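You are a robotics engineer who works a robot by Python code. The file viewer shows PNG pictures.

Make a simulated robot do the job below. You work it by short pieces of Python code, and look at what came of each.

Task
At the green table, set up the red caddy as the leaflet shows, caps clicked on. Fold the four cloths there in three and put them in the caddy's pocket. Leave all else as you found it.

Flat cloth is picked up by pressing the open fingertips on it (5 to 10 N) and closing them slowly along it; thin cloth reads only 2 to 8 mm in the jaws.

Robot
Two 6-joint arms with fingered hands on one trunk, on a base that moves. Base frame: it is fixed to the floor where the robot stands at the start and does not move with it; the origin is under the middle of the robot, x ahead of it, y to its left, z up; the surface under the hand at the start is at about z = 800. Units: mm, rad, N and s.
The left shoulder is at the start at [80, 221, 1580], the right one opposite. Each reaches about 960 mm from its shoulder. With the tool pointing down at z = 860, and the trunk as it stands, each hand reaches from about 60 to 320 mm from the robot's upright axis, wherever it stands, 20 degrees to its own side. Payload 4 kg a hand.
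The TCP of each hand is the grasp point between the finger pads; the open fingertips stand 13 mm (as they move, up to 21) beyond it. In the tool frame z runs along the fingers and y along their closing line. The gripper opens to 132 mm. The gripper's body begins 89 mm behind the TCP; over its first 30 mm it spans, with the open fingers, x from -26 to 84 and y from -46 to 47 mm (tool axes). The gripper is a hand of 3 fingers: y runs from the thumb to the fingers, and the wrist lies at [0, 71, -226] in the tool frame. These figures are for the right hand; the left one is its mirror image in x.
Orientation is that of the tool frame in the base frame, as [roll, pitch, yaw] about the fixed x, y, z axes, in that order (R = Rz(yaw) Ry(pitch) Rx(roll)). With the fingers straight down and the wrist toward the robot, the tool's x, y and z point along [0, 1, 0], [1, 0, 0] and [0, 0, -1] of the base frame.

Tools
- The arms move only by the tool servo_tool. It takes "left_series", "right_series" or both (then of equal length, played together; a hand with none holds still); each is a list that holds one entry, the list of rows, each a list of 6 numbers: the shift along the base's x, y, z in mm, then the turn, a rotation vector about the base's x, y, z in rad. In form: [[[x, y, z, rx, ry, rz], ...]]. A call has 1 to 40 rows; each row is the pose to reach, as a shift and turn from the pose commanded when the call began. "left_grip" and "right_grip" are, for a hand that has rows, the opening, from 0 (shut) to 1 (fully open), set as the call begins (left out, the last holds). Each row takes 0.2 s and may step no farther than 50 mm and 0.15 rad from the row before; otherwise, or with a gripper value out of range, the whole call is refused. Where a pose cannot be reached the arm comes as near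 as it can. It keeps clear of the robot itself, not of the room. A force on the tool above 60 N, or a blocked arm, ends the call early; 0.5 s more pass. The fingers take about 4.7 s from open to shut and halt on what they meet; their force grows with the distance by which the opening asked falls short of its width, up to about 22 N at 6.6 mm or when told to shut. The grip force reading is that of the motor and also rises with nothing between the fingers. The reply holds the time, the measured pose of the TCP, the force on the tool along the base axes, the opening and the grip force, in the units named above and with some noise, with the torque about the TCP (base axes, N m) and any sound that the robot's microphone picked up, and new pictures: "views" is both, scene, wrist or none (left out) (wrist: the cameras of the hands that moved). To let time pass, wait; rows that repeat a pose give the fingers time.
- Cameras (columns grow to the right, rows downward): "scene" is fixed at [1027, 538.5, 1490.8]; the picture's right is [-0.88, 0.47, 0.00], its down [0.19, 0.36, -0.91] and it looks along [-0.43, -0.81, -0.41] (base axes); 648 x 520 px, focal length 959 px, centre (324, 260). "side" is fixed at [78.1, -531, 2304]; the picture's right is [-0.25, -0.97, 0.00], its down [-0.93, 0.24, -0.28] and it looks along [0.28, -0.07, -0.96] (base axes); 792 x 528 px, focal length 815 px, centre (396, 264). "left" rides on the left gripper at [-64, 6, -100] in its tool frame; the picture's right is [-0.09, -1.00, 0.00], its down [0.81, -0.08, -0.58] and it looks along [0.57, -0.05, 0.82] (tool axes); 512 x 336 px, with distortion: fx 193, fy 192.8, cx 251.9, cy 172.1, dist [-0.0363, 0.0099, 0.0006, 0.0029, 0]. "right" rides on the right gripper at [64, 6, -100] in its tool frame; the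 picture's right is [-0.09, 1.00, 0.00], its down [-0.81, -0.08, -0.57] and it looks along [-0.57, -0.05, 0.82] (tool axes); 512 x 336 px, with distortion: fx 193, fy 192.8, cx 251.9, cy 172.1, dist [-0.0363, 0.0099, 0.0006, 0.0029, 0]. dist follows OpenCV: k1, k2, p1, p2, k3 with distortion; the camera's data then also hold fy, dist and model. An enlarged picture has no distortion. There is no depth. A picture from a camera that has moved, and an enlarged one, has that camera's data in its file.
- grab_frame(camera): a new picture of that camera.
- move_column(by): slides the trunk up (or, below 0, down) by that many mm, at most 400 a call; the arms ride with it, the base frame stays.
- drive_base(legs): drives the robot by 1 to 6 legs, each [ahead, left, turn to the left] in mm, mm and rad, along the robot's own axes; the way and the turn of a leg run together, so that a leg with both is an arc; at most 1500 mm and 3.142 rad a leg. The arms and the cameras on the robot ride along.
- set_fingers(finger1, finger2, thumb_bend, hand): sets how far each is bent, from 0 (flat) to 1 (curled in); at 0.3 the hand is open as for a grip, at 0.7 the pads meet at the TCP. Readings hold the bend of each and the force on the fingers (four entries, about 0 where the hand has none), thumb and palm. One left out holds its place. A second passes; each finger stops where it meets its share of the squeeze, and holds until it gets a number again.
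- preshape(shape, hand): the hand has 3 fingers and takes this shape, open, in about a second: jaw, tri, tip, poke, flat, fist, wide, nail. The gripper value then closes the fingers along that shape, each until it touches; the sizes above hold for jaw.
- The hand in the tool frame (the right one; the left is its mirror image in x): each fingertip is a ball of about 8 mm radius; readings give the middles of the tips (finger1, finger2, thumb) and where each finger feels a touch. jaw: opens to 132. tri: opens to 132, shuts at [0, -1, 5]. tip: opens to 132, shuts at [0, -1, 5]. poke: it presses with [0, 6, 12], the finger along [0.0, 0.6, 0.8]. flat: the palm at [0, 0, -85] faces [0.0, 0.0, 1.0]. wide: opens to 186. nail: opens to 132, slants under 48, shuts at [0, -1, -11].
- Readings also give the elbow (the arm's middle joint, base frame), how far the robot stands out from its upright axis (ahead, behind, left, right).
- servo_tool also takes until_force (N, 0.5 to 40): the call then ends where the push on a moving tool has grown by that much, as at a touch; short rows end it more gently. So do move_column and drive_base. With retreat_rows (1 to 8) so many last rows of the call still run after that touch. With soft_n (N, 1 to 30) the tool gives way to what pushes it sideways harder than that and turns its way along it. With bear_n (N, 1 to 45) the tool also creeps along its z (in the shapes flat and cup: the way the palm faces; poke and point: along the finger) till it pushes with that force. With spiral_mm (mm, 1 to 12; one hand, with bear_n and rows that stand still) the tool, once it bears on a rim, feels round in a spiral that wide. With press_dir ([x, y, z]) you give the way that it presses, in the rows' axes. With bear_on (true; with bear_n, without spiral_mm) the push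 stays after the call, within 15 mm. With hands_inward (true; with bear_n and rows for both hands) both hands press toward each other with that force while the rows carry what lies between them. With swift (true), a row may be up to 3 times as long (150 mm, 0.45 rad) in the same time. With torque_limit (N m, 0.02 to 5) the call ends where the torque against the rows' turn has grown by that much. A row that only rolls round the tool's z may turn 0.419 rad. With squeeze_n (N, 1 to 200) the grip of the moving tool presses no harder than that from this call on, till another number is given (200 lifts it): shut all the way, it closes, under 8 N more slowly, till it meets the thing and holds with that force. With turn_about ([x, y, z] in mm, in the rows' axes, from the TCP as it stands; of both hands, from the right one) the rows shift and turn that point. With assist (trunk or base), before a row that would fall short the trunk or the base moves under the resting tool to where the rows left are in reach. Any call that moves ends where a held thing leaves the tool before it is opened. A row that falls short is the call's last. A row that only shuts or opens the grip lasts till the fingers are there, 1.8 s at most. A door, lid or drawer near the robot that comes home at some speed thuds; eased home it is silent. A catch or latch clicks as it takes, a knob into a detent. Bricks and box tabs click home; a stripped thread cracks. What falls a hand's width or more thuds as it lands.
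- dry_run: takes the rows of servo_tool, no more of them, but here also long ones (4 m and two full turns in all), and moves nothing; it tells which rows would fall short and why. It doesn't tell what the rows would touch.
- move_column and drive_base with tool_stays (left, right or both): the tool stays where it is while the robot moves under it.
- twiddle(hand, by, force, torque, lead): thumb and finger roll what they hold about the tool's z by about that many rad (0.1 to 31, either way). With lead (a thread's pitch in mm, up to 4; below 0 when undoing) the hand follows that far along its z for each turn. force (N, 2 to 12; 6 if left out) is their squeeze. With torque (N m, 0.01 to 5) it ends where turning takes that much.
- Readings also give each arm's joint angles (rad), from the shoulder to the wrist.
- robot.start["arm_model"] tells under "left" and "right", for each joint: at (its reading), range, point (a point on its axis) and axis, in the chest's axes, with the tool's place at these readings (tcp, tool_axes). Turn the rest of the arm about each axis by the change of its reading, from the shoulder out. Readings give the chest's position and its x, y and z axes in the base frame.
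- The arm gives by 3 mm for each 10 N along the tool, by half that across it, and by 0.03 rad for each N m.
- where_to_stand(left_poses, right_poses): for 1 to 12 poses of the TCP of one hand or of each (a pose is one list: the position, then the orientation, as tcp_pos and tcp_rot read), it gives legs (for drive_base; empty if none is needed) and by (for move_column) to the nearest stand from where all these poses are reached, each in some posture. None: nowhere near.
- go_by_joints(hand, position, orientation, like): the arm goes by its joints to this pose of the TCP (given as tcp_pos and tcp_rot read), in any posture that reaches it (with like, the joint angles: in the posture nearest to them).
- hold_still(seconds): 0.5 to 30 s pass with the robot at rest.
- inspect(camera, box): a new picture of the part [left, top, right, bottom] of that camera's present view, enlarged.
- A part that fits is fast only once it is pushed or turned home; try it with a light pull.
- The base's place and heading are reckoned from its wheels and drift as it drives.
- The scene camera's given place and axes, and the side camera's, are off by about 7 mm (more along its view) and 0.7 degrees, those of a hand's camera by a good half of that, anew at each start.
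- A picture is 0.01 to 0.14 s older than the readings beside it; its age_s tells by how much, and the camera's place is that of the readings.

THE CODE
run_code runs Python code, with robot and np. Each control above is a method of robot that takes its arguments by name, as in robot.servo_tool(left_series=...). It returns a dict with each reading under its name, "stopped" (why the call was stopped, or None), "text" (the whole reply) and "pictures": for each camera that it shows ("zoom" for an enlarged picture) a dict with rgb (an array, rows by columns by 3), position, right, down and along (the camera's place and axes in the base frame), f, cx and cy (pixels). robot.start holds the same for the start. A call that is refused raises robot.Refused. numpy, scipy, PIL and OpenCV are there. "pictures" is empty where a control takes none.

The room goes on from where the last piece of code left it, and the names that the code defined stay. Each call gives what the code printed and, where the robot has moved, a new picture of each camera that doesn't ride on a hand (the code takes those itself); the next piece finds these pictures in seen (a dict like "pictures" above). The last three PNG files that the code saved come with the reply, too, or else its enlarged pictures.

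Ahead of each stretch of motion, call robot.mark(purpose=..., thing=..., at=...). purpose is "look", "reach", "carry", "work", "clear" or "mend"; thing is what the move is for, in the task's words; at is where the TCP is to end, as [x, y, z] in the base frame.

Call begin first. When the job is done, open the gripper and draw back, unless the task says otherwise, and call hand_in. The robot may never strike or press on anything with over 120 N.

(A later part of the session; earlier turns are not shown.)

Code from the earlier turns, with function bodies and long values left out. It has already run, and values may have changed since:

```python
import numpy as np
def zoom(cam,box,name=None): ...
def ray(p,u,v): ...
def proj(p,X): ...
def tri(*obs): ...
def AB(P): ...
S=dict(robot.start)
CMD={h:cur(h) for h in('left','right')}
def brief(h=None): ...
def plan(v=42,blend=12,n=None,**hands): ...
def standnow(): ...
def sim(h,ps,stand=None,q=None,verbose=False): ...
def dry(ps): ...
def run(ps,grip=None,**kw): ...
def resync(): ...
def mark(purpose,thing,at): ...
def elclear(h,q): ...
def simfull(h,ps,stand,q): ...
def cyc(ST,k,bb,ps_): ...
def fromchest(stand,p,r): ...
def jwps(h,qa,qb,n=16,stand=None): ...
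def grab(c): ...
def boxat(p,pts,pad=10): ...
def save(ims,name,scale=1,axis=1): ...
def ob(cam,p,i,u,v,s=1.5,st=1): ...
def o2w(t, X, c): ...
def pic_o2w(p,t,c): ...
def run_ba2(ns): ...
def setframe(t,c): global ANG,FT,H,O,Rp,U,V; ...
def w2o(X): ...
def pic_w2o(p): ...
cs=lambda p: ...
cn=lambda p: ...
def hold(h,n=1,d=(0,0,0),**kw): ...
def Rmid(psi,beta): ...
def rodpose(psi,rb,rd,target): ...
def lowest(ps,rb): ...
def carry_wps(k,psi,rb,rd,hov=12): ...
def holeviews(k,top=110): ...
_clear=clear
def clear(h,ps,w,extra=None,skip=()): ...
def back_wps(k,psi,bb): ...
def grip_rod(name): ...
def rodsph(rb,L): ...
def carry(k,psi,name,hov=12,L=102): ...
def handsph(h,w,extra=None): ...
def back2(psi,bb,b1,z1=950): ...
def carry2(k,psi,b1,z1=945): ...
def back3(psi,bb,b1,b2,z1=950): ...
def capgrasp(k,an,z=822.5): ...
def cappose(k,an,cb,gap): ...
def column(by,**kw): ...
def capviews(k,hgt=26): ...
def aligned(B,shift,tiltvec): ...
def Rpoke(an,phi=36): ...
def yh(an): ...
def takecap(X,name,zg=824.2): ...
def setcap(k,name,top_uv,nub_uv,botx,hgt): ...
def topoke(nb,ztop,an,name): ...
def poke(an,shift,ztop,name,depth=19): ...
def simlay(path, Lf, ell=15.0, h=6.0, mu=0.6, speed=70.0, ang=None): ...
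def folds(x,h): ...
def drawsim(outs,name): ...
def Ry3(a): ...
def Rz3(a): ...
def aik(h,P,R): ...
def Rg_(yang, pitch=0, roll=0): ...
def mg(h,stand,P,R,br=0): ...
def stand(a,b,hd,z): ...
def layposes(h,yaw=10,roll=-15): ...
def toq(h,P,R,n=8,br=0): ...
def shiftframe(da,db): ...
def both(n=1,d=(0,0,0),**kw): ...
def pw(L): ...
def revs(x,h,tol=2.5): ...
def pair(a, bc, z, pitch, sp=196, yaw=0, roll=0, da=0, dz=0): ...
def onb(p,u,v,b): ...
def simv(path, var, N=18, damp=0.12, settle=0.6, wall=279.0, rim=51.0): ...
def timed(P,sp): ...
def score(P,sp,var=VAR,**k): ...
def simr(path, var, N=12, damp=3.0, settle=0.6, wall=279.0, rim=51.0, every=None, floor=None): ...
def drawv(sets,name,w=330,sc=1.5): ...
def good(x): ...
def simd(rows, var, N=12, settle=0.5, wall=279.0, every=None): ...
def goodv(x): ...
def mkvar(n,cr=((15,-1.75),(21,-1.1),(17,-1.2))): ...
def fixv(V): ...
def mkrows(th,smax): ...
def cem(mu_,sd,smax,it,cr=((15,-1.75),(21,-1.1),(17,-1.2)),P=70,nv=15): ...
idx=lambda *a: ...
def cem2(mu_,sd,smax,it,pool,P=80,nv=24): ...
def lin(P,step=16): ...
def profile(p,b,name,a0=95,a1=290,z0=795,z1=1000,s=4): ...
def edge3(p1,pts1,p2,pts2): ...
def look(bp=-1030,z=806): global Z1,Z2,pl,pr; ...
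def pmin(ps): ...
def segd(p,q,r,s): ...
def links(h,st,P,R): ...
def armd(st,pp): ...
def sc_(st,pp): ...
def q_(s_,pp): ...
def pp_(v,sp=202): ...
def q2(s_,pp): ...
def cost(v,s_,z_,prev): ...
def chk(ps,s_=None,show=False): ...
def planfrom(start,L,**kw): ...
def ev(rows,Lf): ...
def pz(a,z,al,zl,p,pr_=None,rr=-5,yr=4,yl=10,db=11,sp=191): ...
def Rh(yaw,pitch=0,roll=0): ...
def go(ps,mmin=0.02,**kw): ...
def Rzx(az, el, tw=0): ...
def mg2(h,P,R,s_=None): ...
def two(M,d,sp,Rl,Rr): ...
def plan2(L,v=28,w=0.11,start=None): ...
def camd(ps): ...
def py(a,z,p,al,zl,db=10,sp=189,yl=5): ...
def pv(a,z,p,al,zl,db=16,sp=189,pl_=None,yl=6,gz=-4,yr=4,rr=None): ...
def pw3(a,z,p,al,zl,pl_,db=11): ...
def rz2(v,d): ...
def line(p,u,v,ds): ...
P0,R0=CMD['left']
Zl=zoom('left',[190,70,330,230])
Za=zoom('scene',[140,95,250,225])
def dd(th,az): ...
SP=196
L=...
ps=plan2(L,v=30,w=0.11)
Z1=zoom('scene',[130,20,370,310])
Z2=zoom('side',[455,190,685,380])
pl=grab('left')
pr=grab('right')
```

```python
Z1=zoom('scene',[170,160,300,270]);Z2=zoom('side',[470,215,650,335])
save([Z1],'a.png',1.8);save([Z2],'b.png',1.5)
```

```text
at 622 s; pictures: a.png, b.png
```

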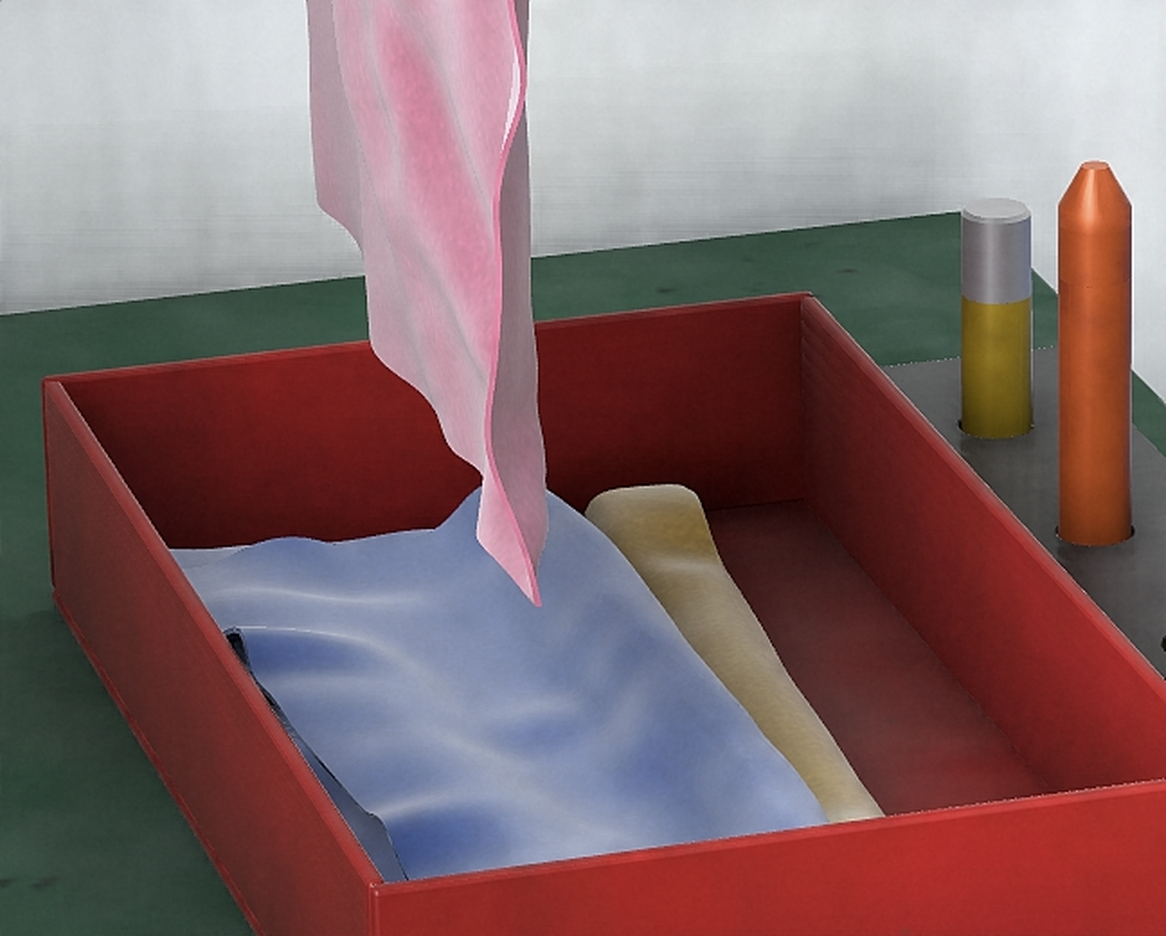

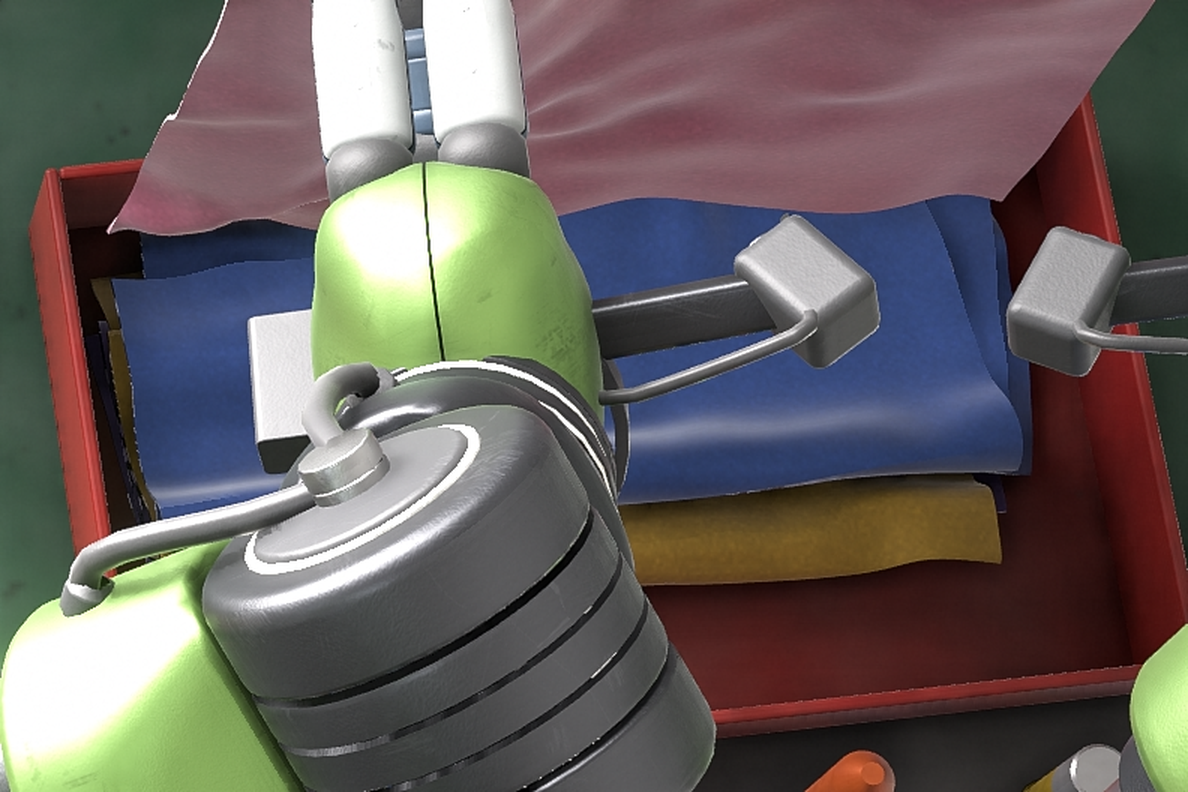

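```python
a_,b_=cn(Z1),cs(Z2)
for n_,p,q in (('hemL',(540,606),(107,232)),('hemR',(318,207),(1003,201))):
    X,e=tri((a_,p[0]/1.8,p[1]/1.8),(b_,q[0]/1.5,q[1]/1.5));print(n_,AB(X),e)
hs=np.array([(540,606),(478,540),(482,478),(450,450),(430,405),(385,368),(370,340),(362,252),(345,225),(318,207)])/1.8
for o in edge3(b_,np.array([(180,236),(265,218),(310,228),(570,214),(660,198),(760,207),(850,213),(950,196)])/1.5,a_,hs): print(o)
print('left edge')
for o in edge3(b_,np.array([(130,197),(147,157),(168,117),(200,55),(222,10)])/1.5,a_,np.array([(540,606),(495,480),(488,430),(498,340),(497,200),(523,90),(515,0)])/1.8): print(o)
print('stack right edge')
for o in edge3(b_,np.array([(928,202),(950,260),(970,330),(1000,390),(1022,440)])/1.5,a_,np.array([(170,548),(250,547),(290,537),(340,543),(435,528),(480,487),(520,478),(550,492),(600,530)])/1.8): print(o)
```

```text
hemL [ 245.45 -761.87  907.  ] [0.1, 0.1]
hemR [  229.45 -1007.95   905.  ] [0.2, 0.2]
(array([ 243.6, -782.3,  902.9]), np.float64(0.2))
(array([ 246. , -806. ,  903.9]), np.float64(0.2))
(array([ 242.9, -818.5,  900.5]), np.float64(0.1))
(array([ 237.1, -888.3,  908.8]), np.float64(8.9))
(array([ 237.4, -912. ,  914.7]), np.float64(11.4))
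(array([ 230.6, -937.4,  919.5]), np.float64(15.2))
(array([ 225. , -960. ,  924.3]), np.float64(31.0))
(array([ 224.8, -985.4,  931.9]), np.float64(53.9))
left edge
(array([ 249.7, -767. ,  924. ]), np.float64(0.2))
(array([ 251.1, -768.3,  954.2]), np.float64(0.1))
(array([ 246. , -767.5, 1002.9]), np.float64(0.1))
(array([ 253.1, -773.6, 1029.1]), np.float64(28.8))
(array([ 263.2, -780.2, 1032.6]), np.float64(65.8))
stack right edge
(array([ 224.3, -979.8,  930. ]), np.float64(205.3))
(array([ 208.4, -983.8,  926.7]), np.float64(195.5))
(array([ 189.6, -986.9,  922.6]), np.float64(187.0))
(array([ 172.8, -992.7,  920.1]), np.float64(193.1))
(array([ 159. , -996.7,  918. ]), np.float64(202.7))
at 622 s; pictures: none, as the robot has not moved
```

```python
def edge3b(p1,pts1,p2,pts2,s0=900,s1=1900):
    out=[];P=np.array(pts2,float);a=P[:-1];b=P[1:]
    for u,v in pts1:
        o,d=ray(p1,u,v);X=o+d/np.linalg.norm(d)*np.arange(s0,s1,.5)[:,None];uv=proj(p2,X).T[:,None,:]
        t=np.clip(((uv-a)*(b-a)).sum(2)/((b-a)**2).sum(1),0,1);e=np.linalg.norm(a+t[...,None]*(b-a)-uv,axis=2).min(1);i=e.argmin()
        out.append((AB(X[i]).round(1),round(float(e[i]),1)))
    return out
for o in edge3b(b_,np.array([(570,214),(660,198),(760,207),(850,213),(950,196)])/1.5,a_,hs): print(o)
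print('right edge')
for o in edge3b(b_,np.array([(1040,155),(1080,100),(1115,50)])/1.5,a_,np.array([(318,207),(312,120),(307,0)])/1.8): print(o)
print('stack right edge')
for o in edge3b(b_,np.array([(928,202),(950,260),(970,330),(1000,390),(1022,440)])/1.5,a_,np.array([(170,548),(250,547),(290,537),(340,543),(435,528),(480,487),(520,478),(550,492),(600,530)])/1.8): print(o)
print('near loop')
for o in edge3b(b_,np.array([(650,500),(800,478),(950,472)])/1.5,a_,np.array([(550,492),(600,530),(690,640),(760,740),(825,820)])/1.8): print(o)
```

```text
(array([ 238.2, -889.2,  905.1]), 0.1)
(array([ 240. , -914.3,  905.9]), 0.0)
(array([ 234.8, -941.4,  905.1]), 0.1)
(array([ 229.8, -964.9,  907.6]), 0.2)
(array([ 231.3, -992.4,  909.3]), 0.3)
right edge
(array([  230.1, -1007.5,   944.3]), 0.1)
(array([  240.8, -1017.1,   955.7]), 35.6)
(array([  252.6, -1027.8,   959.2]), 74.4)
stack right edge
(array([  254.1, -1011.5,   826.8]), 0.0)
(array([  236.4, -1015.1,   825.6]), 0.2)
(array([  215.9, -1018.1,   822.1]), 0.1)
(array([  196.4, -1022.4,   825.5]), 0.0)
(array([  180.3, -1025. ,   828.8]), 0.3)
near loop
(array([ 173.1, -915.7,  831.7]), 0.1)
(array([ 174.8, -958.8,  833.1]), 0.2)
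(array([  173.3, -1003.1,   827.9]), 0.4)
at 622 s; pictures: none, as the robot has not moved
```

```python
def pk(a,z,p,al,zl,db=0,pl_=None,**k): return pv(a,z,p,al,zl,db=db,sp=SP,pl_=pl_,**k)
def pk3(a,z,p,al,zl,pl_,db=0): return pv(a,z,p,al,zl,db=db,sp=SP-2,pl_=pl_,gz=0,yl=9,yr=10,rr=-10)
st=pk(151,1156,73,138,1152)
Ls=[pk(178,1195,74,170,1192),st]
ps=plan2(Ls,v=16,w=0.08);print(chk(ps),camd(ps))
sw=[pk(211,1143,69,201,1139),pk(241,1091,63,233,1087),pk(259,1049,58,252,1045)]
pss={h:[k[h] for k in sw] for h in CMD};print(chk(pss,show=True),camd(pss))
L2=[pk(264,1035,53,257,1031),pk(245,1004,45,241,998,pl_=40),pk(202,968,35,202,960,pl_=25),pk3(153,930,25,158,918,9)]
p2=plan2(L2,v=16,w=0.08,start=sw[-1]);print(chk(p2,show=True),camd(p2))
L3=[pk3(180,908,20,178,900,8),pk3(213,886,15,204,882,6),pk3(244,873,11,228,871,4)]
p3=plan2(L3,v=14,w=0.08,start=L2[-1]);print(chk(p3,show=True),camd(p3))
for h in CMD:
    print(h,_clear(h,p2[h],0),_clear(h,p3[h],0))
```

```text
{'n': 9, 'l': (np.float64(0.16), 2), 'r': (np.float64(0.15), 2), 'd': (136, 8)} [73. 72. 72. 72. 72. 72. 72. 72. 72.]
[[  0.24   0.33   0.39]
 [  0.24   0.3    0.34]
 [148.34 148.71 149.99]]
{'n': 3, 'l': (np.float64(0.24), 0), 'r': (np.float64(0.24), 0), 'd': (148, 0)} [71. 70. 69.]
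[[  0.39   0.38   0.37   0.35   0.34   0.32   0.31   0.29   0.29   0.29   0.3    0.32   0.33   0.34   0.35]
 [  0.32   0.3    0.28   0.26   0.25   0.23   0.2    0.18   0.15   0.14   0.14   0.15   0.15   0.16   0.16]
 [151.24 152.42 154.52 158.07 162.62 167.76 172.36 175.88 178.68 180.99 182.76 184.14 185.49 186.78 187.96]]
{'n': 15, 'l': (np.float64(0.29), 8), 'r': (np.float64(0.14), 10), 'd': (151, 0)} [68. 67. 67. 67. 68. 68. 69. 69. 69. 70. 72. 75. 77. 80. 82.]
[[  0.36   0.37   0.38   0.39   0.41   0.42   0.41   0.33   0.26   0.2 ]
 [  0.16   0.16   0.15   0.15   0.16   0.16   0.17   0.18   0.19   0.19]
 [185.47 182.68 179.59 176.54 174.05 172.12 170.53 169.3  168.38 167.63]]
{'n': 10, 'l': (np.float64(0.2), 9), 'r': (np.float64(0.15), 2), 'd': (168, 9)} [80. 78. 75. 72. 70. 68. 66. 64. 63. 62.]
left {} {'wF': (25, 9, 25), 'wL': (26, 9, 27)}
right {} {'wF': (19, 9, 17)}
at 622 s; pictures: none, as the robot has not moved
```

```python
mark('carry','pink cloth',st['right'][0])
go(ps,0.05);robot.hold_still(seconds=1.2)
Z1=zoom('scene',[180,160,330,280]);Z2=zoom('side',[470,225,660,355])
save([Z1],'a.png',1.8);save([Z2],'b.png',1.5);pl=grab('left');pr=grab('right');save([pl,pr],'c.png',1.5);brief()
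```

```text
{'n': 9, 'l': (np.float64(0.16), 2), 'r': (np.float64(0.15), 2), 'd': (136, 8)}
t=624.6 stop=None
left: ab=[ 136.52 -804.92 1150.2 ] F=[-0.3, 1.3, 0.0] M=[-0.13, -0.06, -0.14] w=0.0 gf=12.1 ff=[0.0, 0.1, 0.0, 0.0, 0.1, 0.1] tips=[[-11.7, 1.8, 6.5], [11.6, 3.2, 6.0], [0.1, -6.6, 4.6]] q=[-1.21, 0.473, 0.0, 1.635, -0.59, -1.808, 1.424]
right: ab=[  150.59 -1002.15  1155.2 ] F=[-0.5, -1.0, 0.3] M=[0.03, -0.03, 0.22] w=0.0 gf=11.3 ff=[0.1, 0.0, 0.0, 0.0, 0.0, 0.0] tips=[[12.2, 2.6, 6.0], [-12.0, 3.2, 5.8], [0.1, -5.7, 3.7]] q=[0.698, 0.108, 0.0, 2.189, 0.422, -1.792, -1.0]
at 626 s; pictures: scene, side, a.png, b.png, c.png
```

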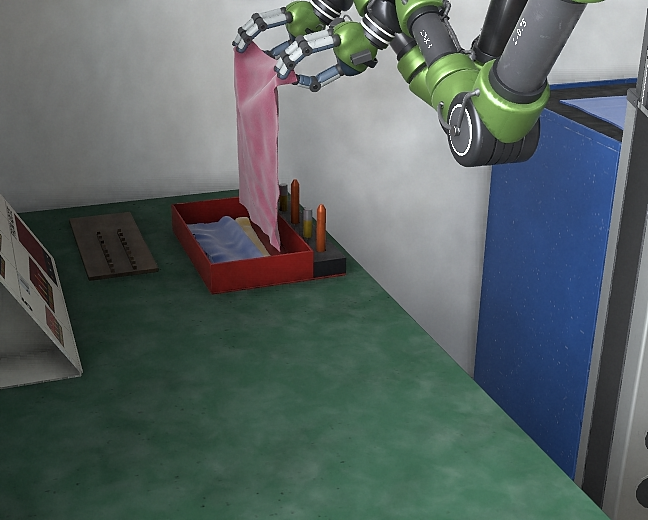

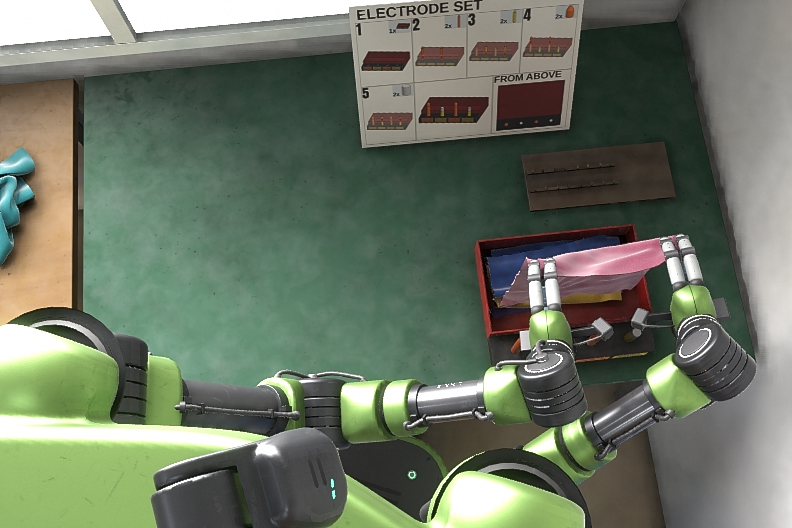

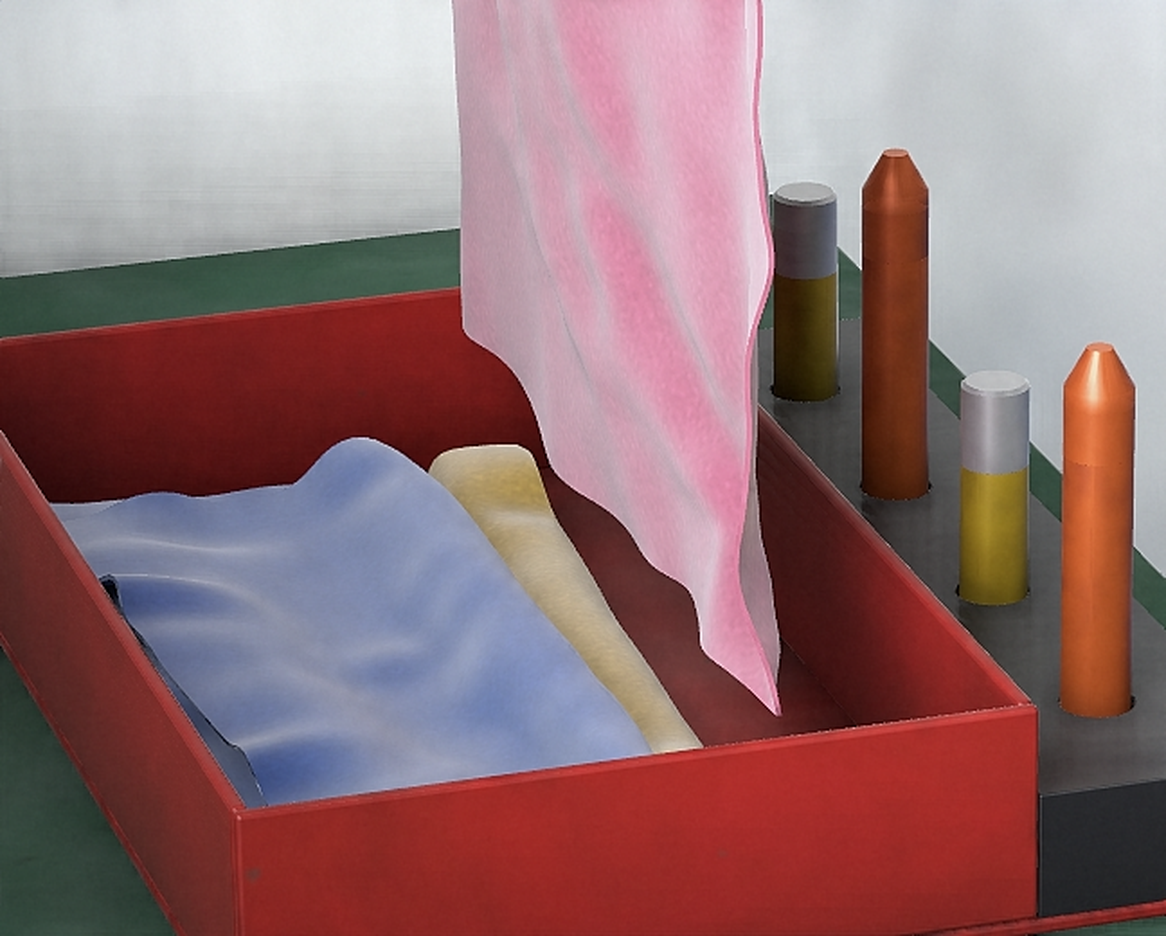

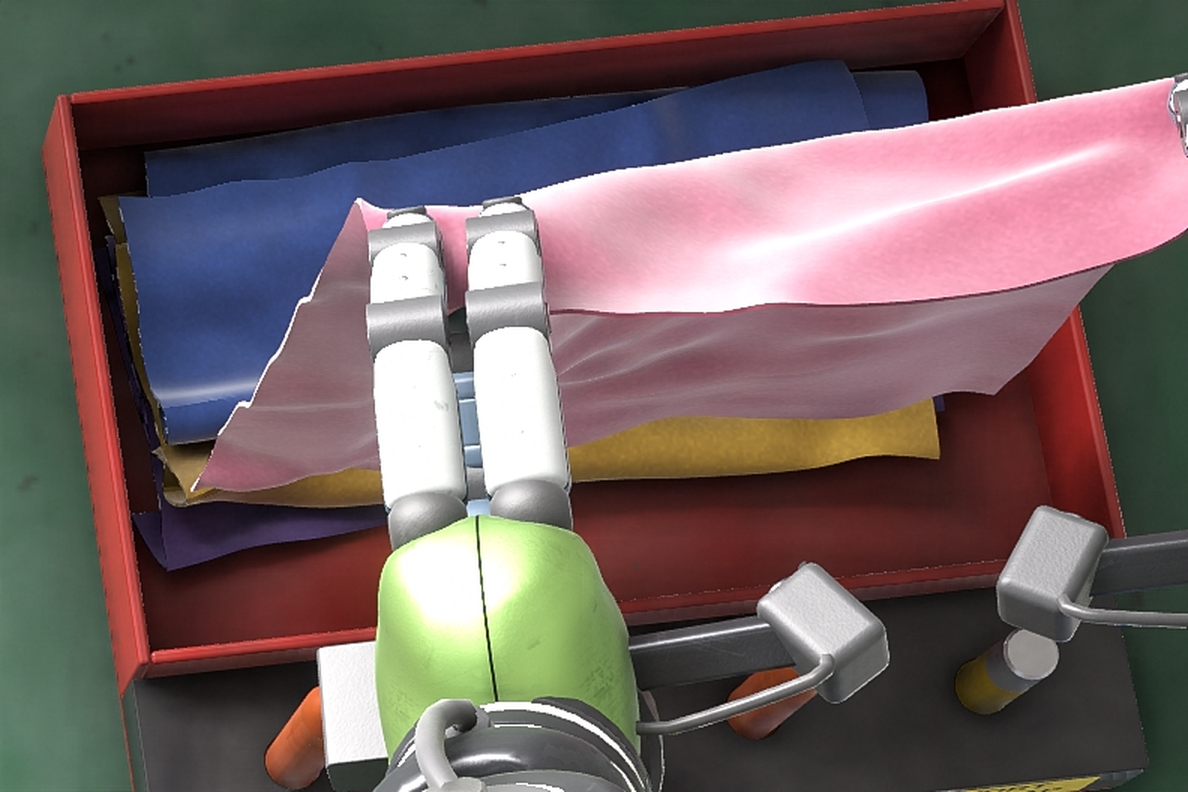

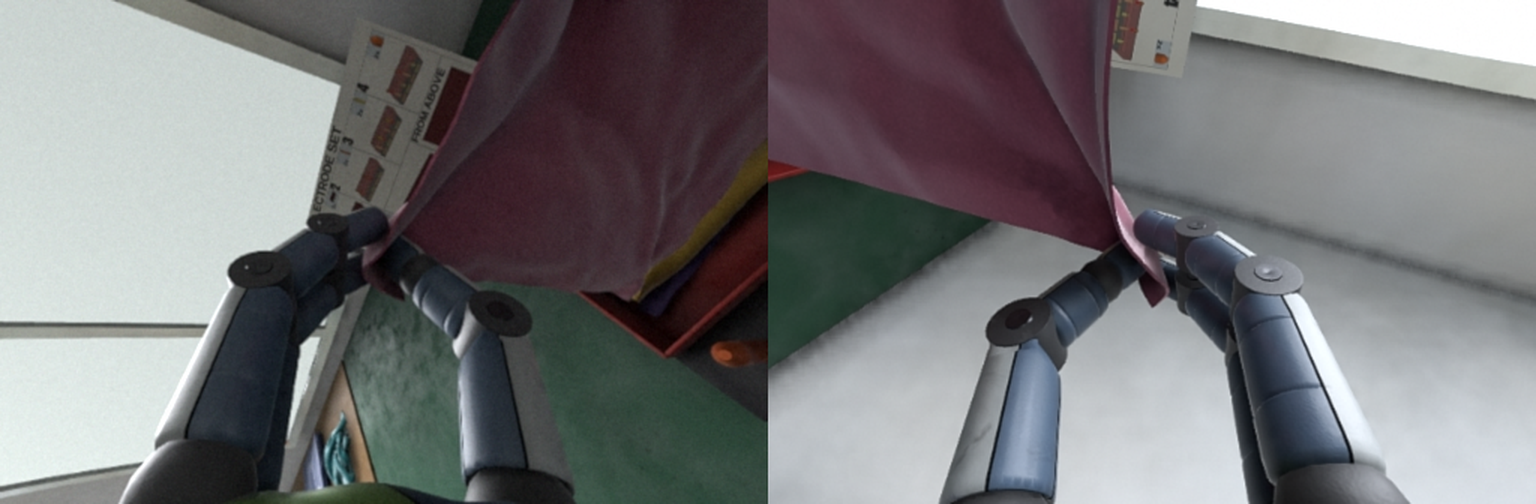

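```python
a_,b_=cn(Z1),cs(Z2)
for n_,p,q in (('hemL',(780,716),(191,489)),('hemR',(463,330),(996,393))):
    X,e=tri((a_,p[0]/1.8,p[1]/1.8),(b_,q[0]/1.5,q[1]/1.5));print(n_,AB(X),e)
print('yellow ridge',edge3b(b_,np.array([(600,480),(800,470),(930,458)])/1.5,a_,np.array([(530,450),(553,515),(590,580),(650,680),(700,745)])/1.8))
```

```text
hemL [ 154.25 -778.89  851.1 ] [0.3, 0.3]
hemR [  157.52 -1024.79   855.5 ] [0.5, 0.5]
yellow ridge [(array([ 151.4, -909.9,  819.6]), 0.3), (array([ 147.9, -971.5,  821. ]), 0.1), (array([  146. , -1009.9,   828.1]), 2.8)]
at 626 s; pictures: none, as the robot has not moved
```

```python
sw=[pk(211,1140,69,201,1137),pk(241,1088,63,233,1085),pk(259,1048,58,252,1045)]
pss={h:[k[h] for k in sw] for h in CMD}
mark('work','pink cloth',sw[-1]['right'][0])
go(pss,0.05,swift=True);robot.hold_still(seconds=0.6);brief()
look()
```

```text
{'n': 3, 'l': (np.float64(0.25), 0), 'r': (np.float64(0.25), 0), 'd': (148, 0)}
t=627.4 stop=None
left: ab=[ 249.98 -805.47 1042.9 ] F=[-1.0, 2.5, -0.3] M=[-0.32, -0.18, -0.23] w=0.0 gf=12.3 ff=[0.1, 0.0, 0.0, 0.0, 0.0, 0.0] tips=[[-11.7, 1.8, 6.5], [11.6, 3.2, 6.0], [0.1, -6.6, 4.6]] q=[-0.916, 0.45, 0.0, 1.48, -0.234, -1.616, 1.297]
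right: ab=[  258.68 -1002.58  1047.2 ] F=[-0.4, -0.5, -0.4] M=[-0.02, -0.11, 0.16] w=0.0 gf=11.2 ff=[0.1, 0.0, 0.0, 0.0, 0.0, 0.0] tips=[[12.2, 2.6, 6.0], [-12.0, 3.2, 5.8], [0.1, -5.7, 3.7]] q=[0.382, 0.222, 0.0, 1.831, 0.066, -1.658, -0.845]
at 628 s; pictures: scene, side, b.png, a.png, c.png
```

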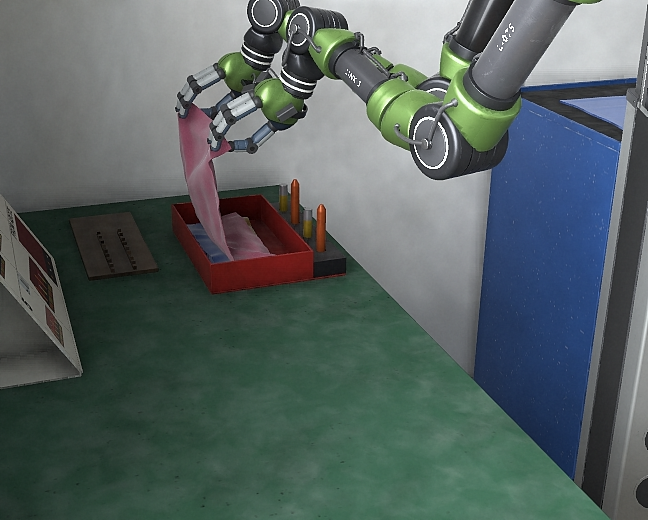

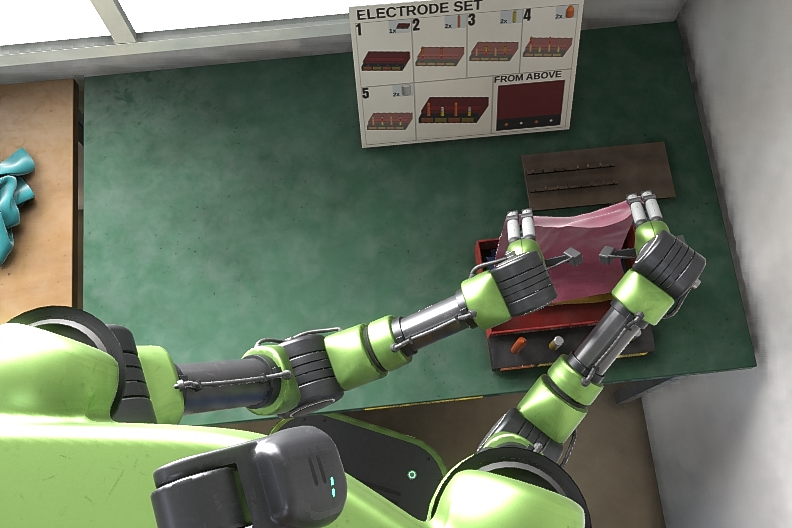

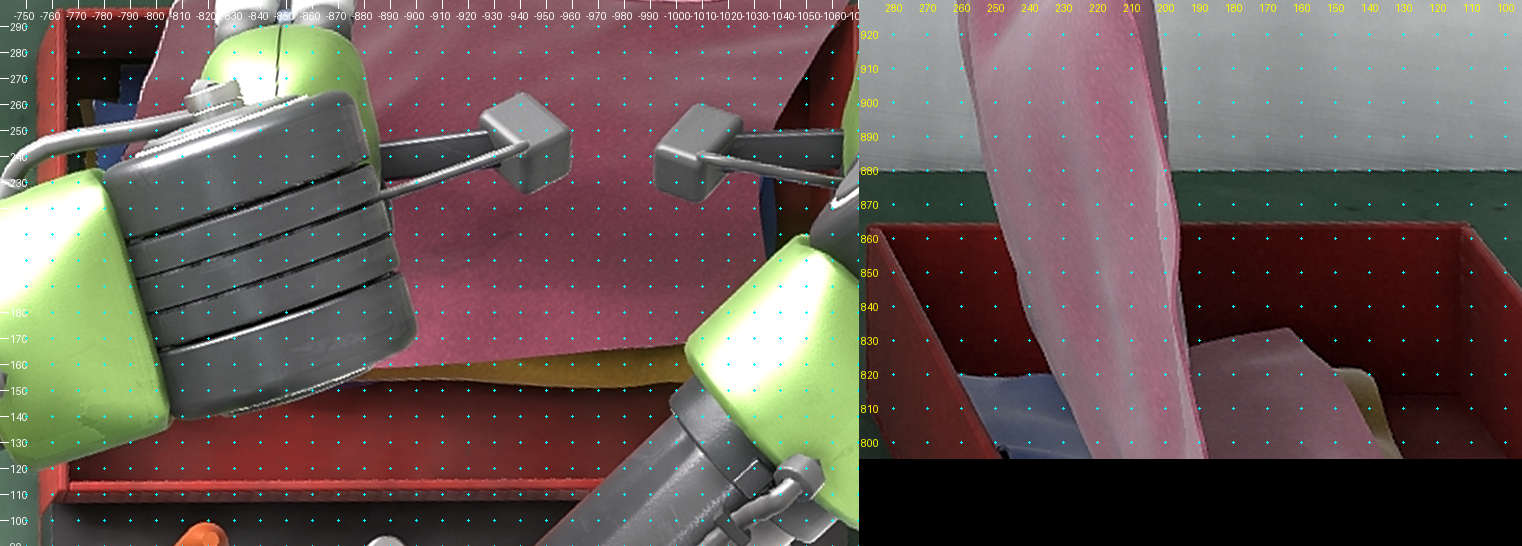

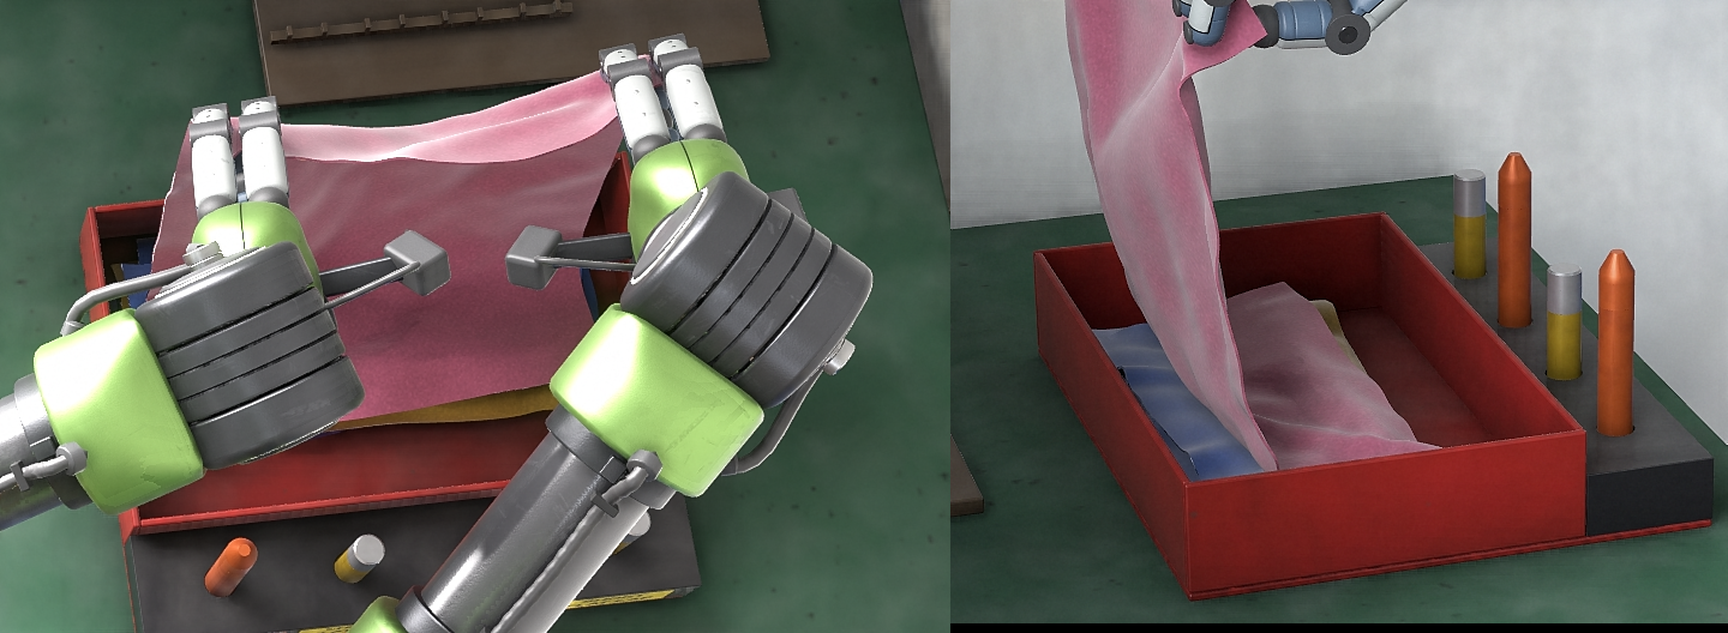

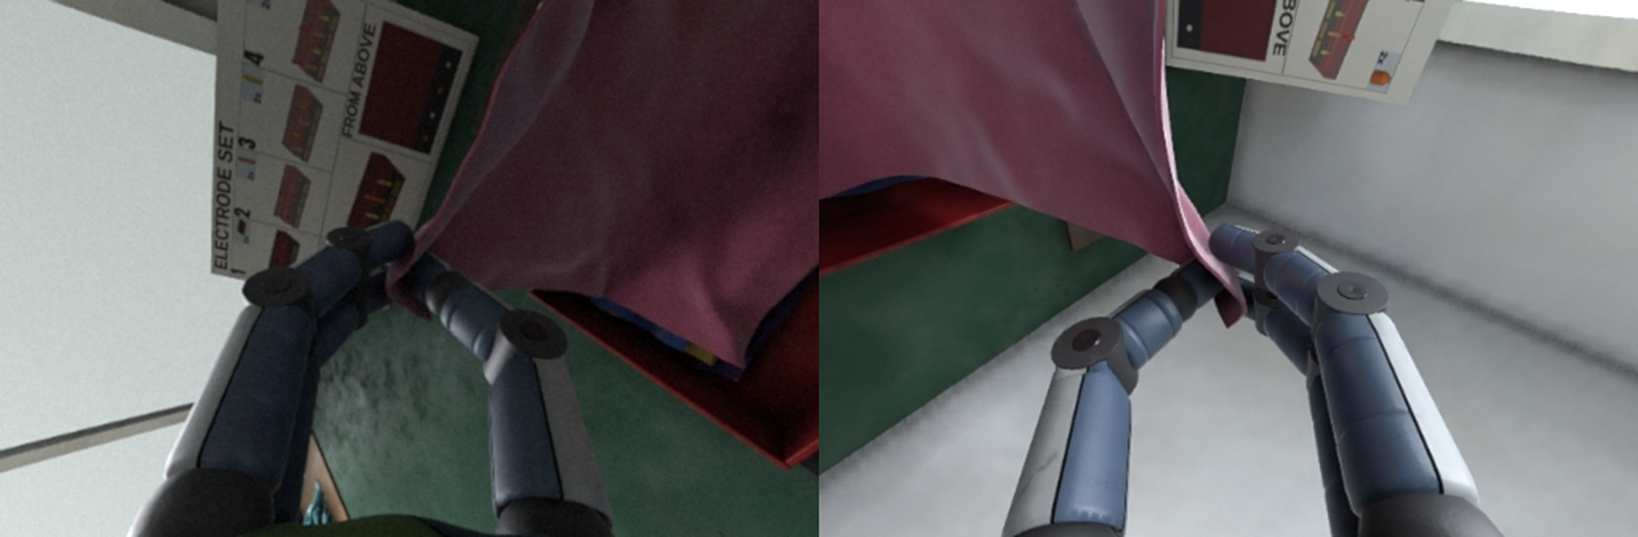

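```python
L2=[pk(264,1034,53,254,1026),pk(245,1003,45,236,996,pl_=40),pk(202,966,35,193,958,pl_=25),pk3(153,929,25,147,921,10)]
p2=plan2(L2,v=16,w=0.08);print(camd(p2))
for h in CMD:
    c_=_clear(h,p2[h],0);print(h,c_);assert all(v[0]>10 for v in c_.values())
mark('work','pink cloth',L2[-1]['right'][0])
go(p2,0.05);brief()
look()
```

```text
[67. 66. 66. 66. 67. 67. 67. 67. 67. 67. 68. 70. 72. 74. 75.]
left {'r1': (27, 14, 32)}
right {}
{'n': 15, 'l': (np.float64(0.29), 8), 'r': (np.float64(0.15), 10), 'd': (149, 1)}
t=631.9 stop=None
left: ab=[ 145.03 -805.8   919.7 ] F=[0.0, 1.4, -0.7] M=[-0.23, -0.03, 0.01] w=0.0 gf=12.5 ff=[0.0, 0.0, 0.0, 0.0, 0.1, 0.0] tips=[[-11.8, 2.9, 5.8], [11.6, 3.2, 6.0], [0.5, -7.9, 4.1]] q=[-0.78, 0.487, 0.0, 1.22, 0.578, -1.653, 1.349]
right: ab=[  152.75 -1001.03   927.8 ] F=[0.4, -0.6, 0.2] M=[0.07, 0.05, 0.06] w=0.0 gf=11.8 ff=[0.0, 0.0, 0.0, 0.1, 0.1, 0.0] tips=[[12.2, 2.6, 6.0], [-12.0, 3.2, 5.8], [0.1, -5.7, 3.7]] q=[0.335, 0.178, 0.0, 1.691, -0.391, -1.845, -0.976]
at 632 s; pictures: scene, side, b.png, a.png, c.png
```

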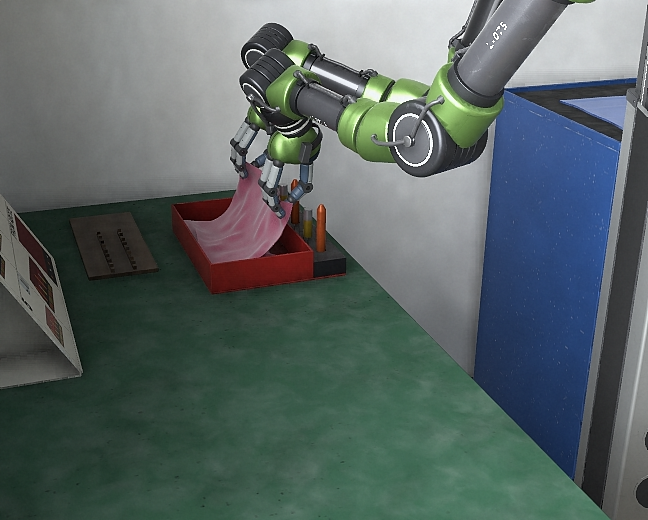

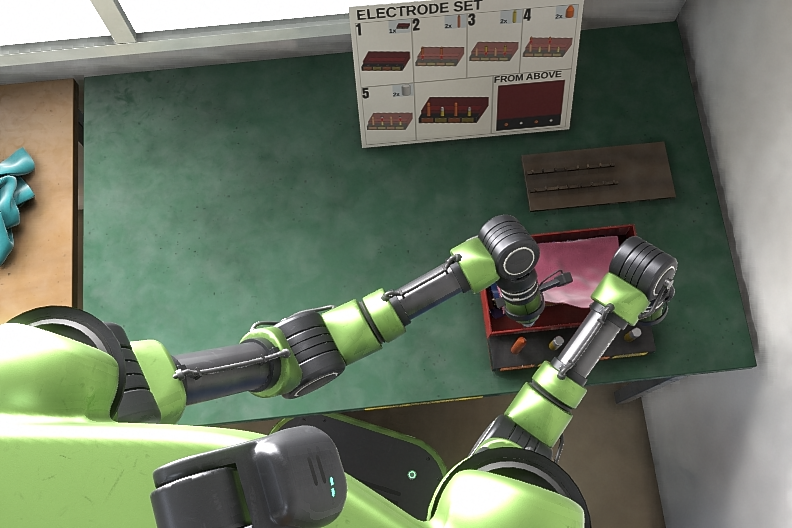

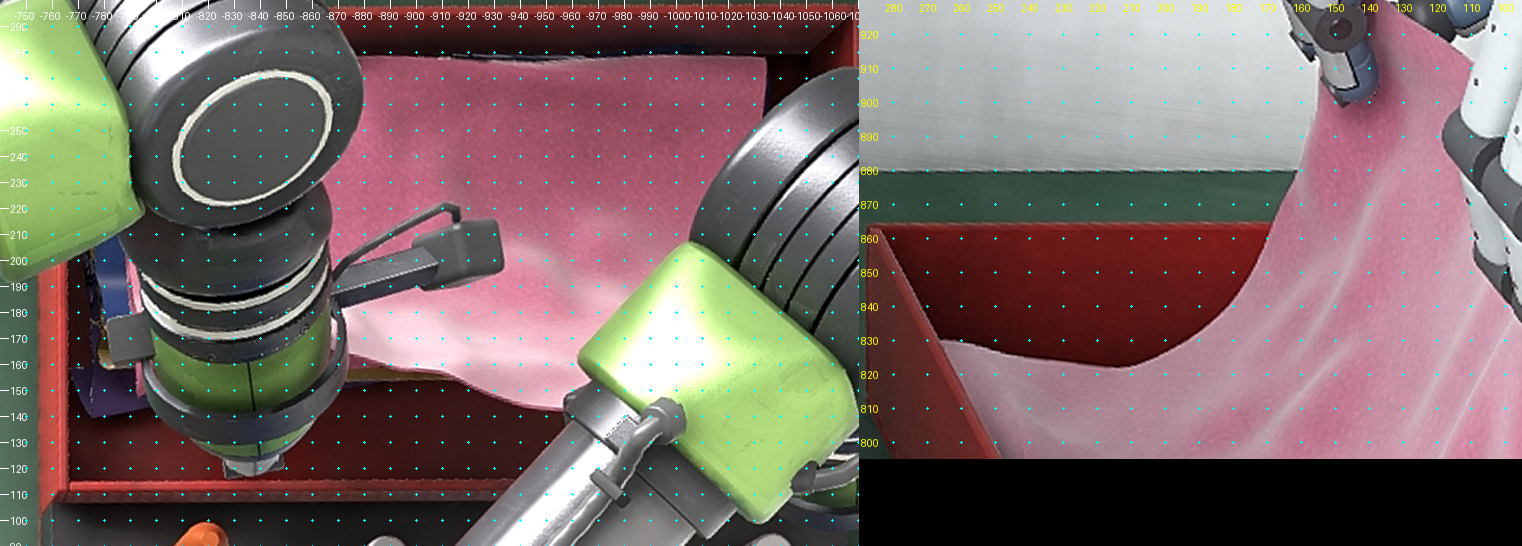

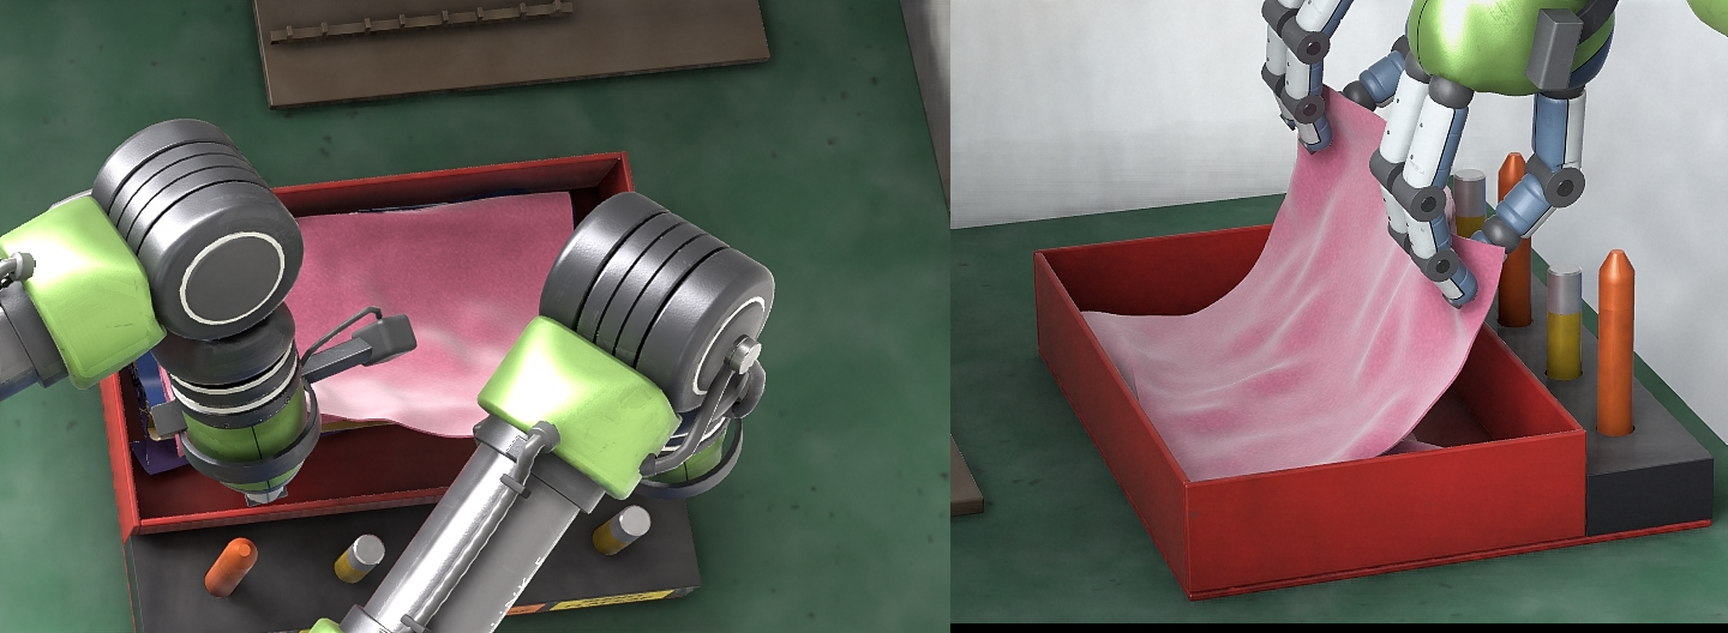

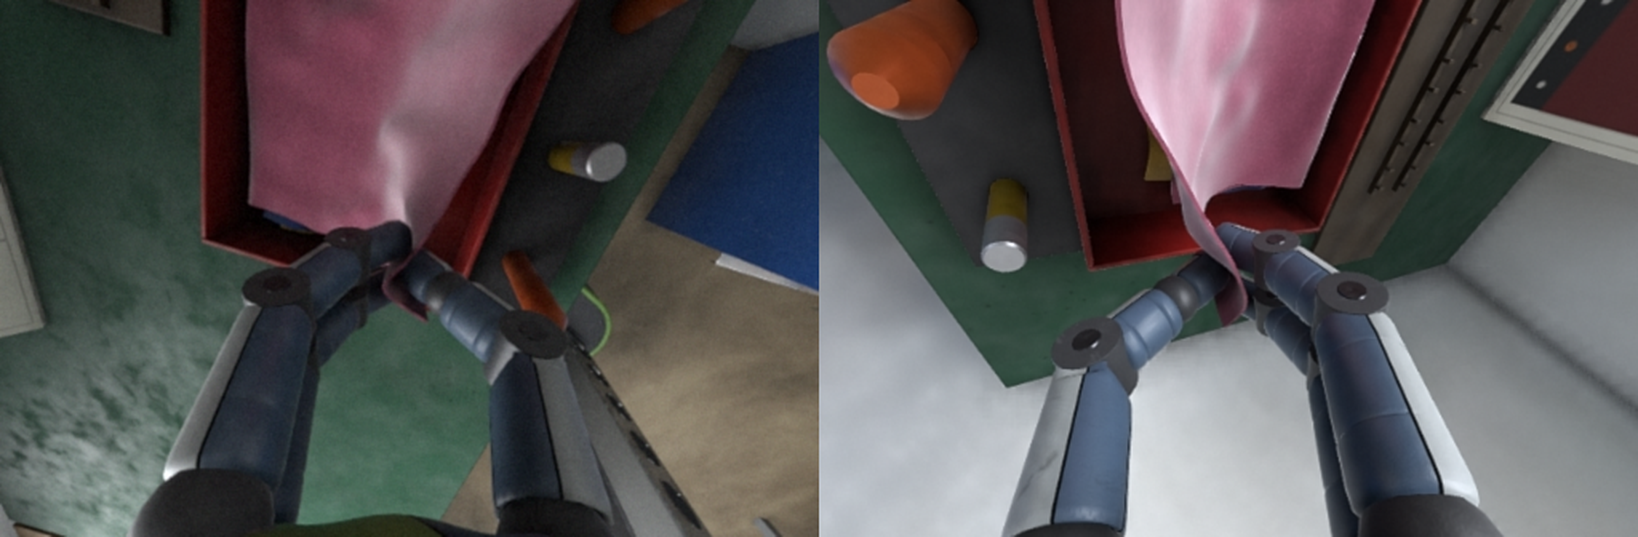

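```python
L3=[pk3(158,918,24,152,911,9),pk3(180,902,20,174,896,8),pk3(212,883,15,202,880,6),pk3(240,870,11,227,869,4)]
p3=plan2(L3,v=14,w=0.08);print(camd(p3))
for h in CMD:
    c_=_clear(h,p3[h],0);print(h,c_);assert all(v[0]>10 for v in c_.values())
mark('work','pink cloth',L3[-1]['right'][0])
go(p3,0.05);brief()
look()
```

```text
[76. 75. 74. 72. 70. 68. 66. 65. 64. 64.]
left {'wF': (24, 9, 15), 'wL': (25, 9, 25), 'r1': (23, 0, 32)}
right {'wF': (19, 9, 15)}
{'n': 10, 'l': (np.float64(0.19), 9), 'r': (np.float64(0.17), 4), 'd': (169, 9)}
t=634.6 stop=None
left: ab=[ 225.28 -805.84  867.  ] F=[0.6, 0.6, -0.4] M=[-0.12, 0.08, -0.01] w=0.0 gf=12.4 ff=[0.1, 0.0, 0.1, 0.0, 0.0, 0.0] tips=[[-11.8, 2.9, 5.8], [11.6, 3.2, 6.0], [0.5, -7.9, 4.1]] q=[-0.623, 0.702, 0.0, 0.689, 0.653, -1.532, 1.056]
right: ab=[  239.45 -1001.03   869.6 ] F=[0.1, 0.3, 0.2] M=[-0.07, -0.01, 0.01] w=0.0 gf=11.7 ff=[0.1, 0.0, 0.1, 0.0, 0.0, 0.0] tips=[[12.2, 2.6, 6.0], [-12.0, 3.2, 5.8], [0.1, -5.7, 3.7]] q=[0.159, 0.503, 0.0, 1.051, -0.504, -1.815, -0.737]
at 635 s; pictures: scene, side, b.png, a.png, c.png
```

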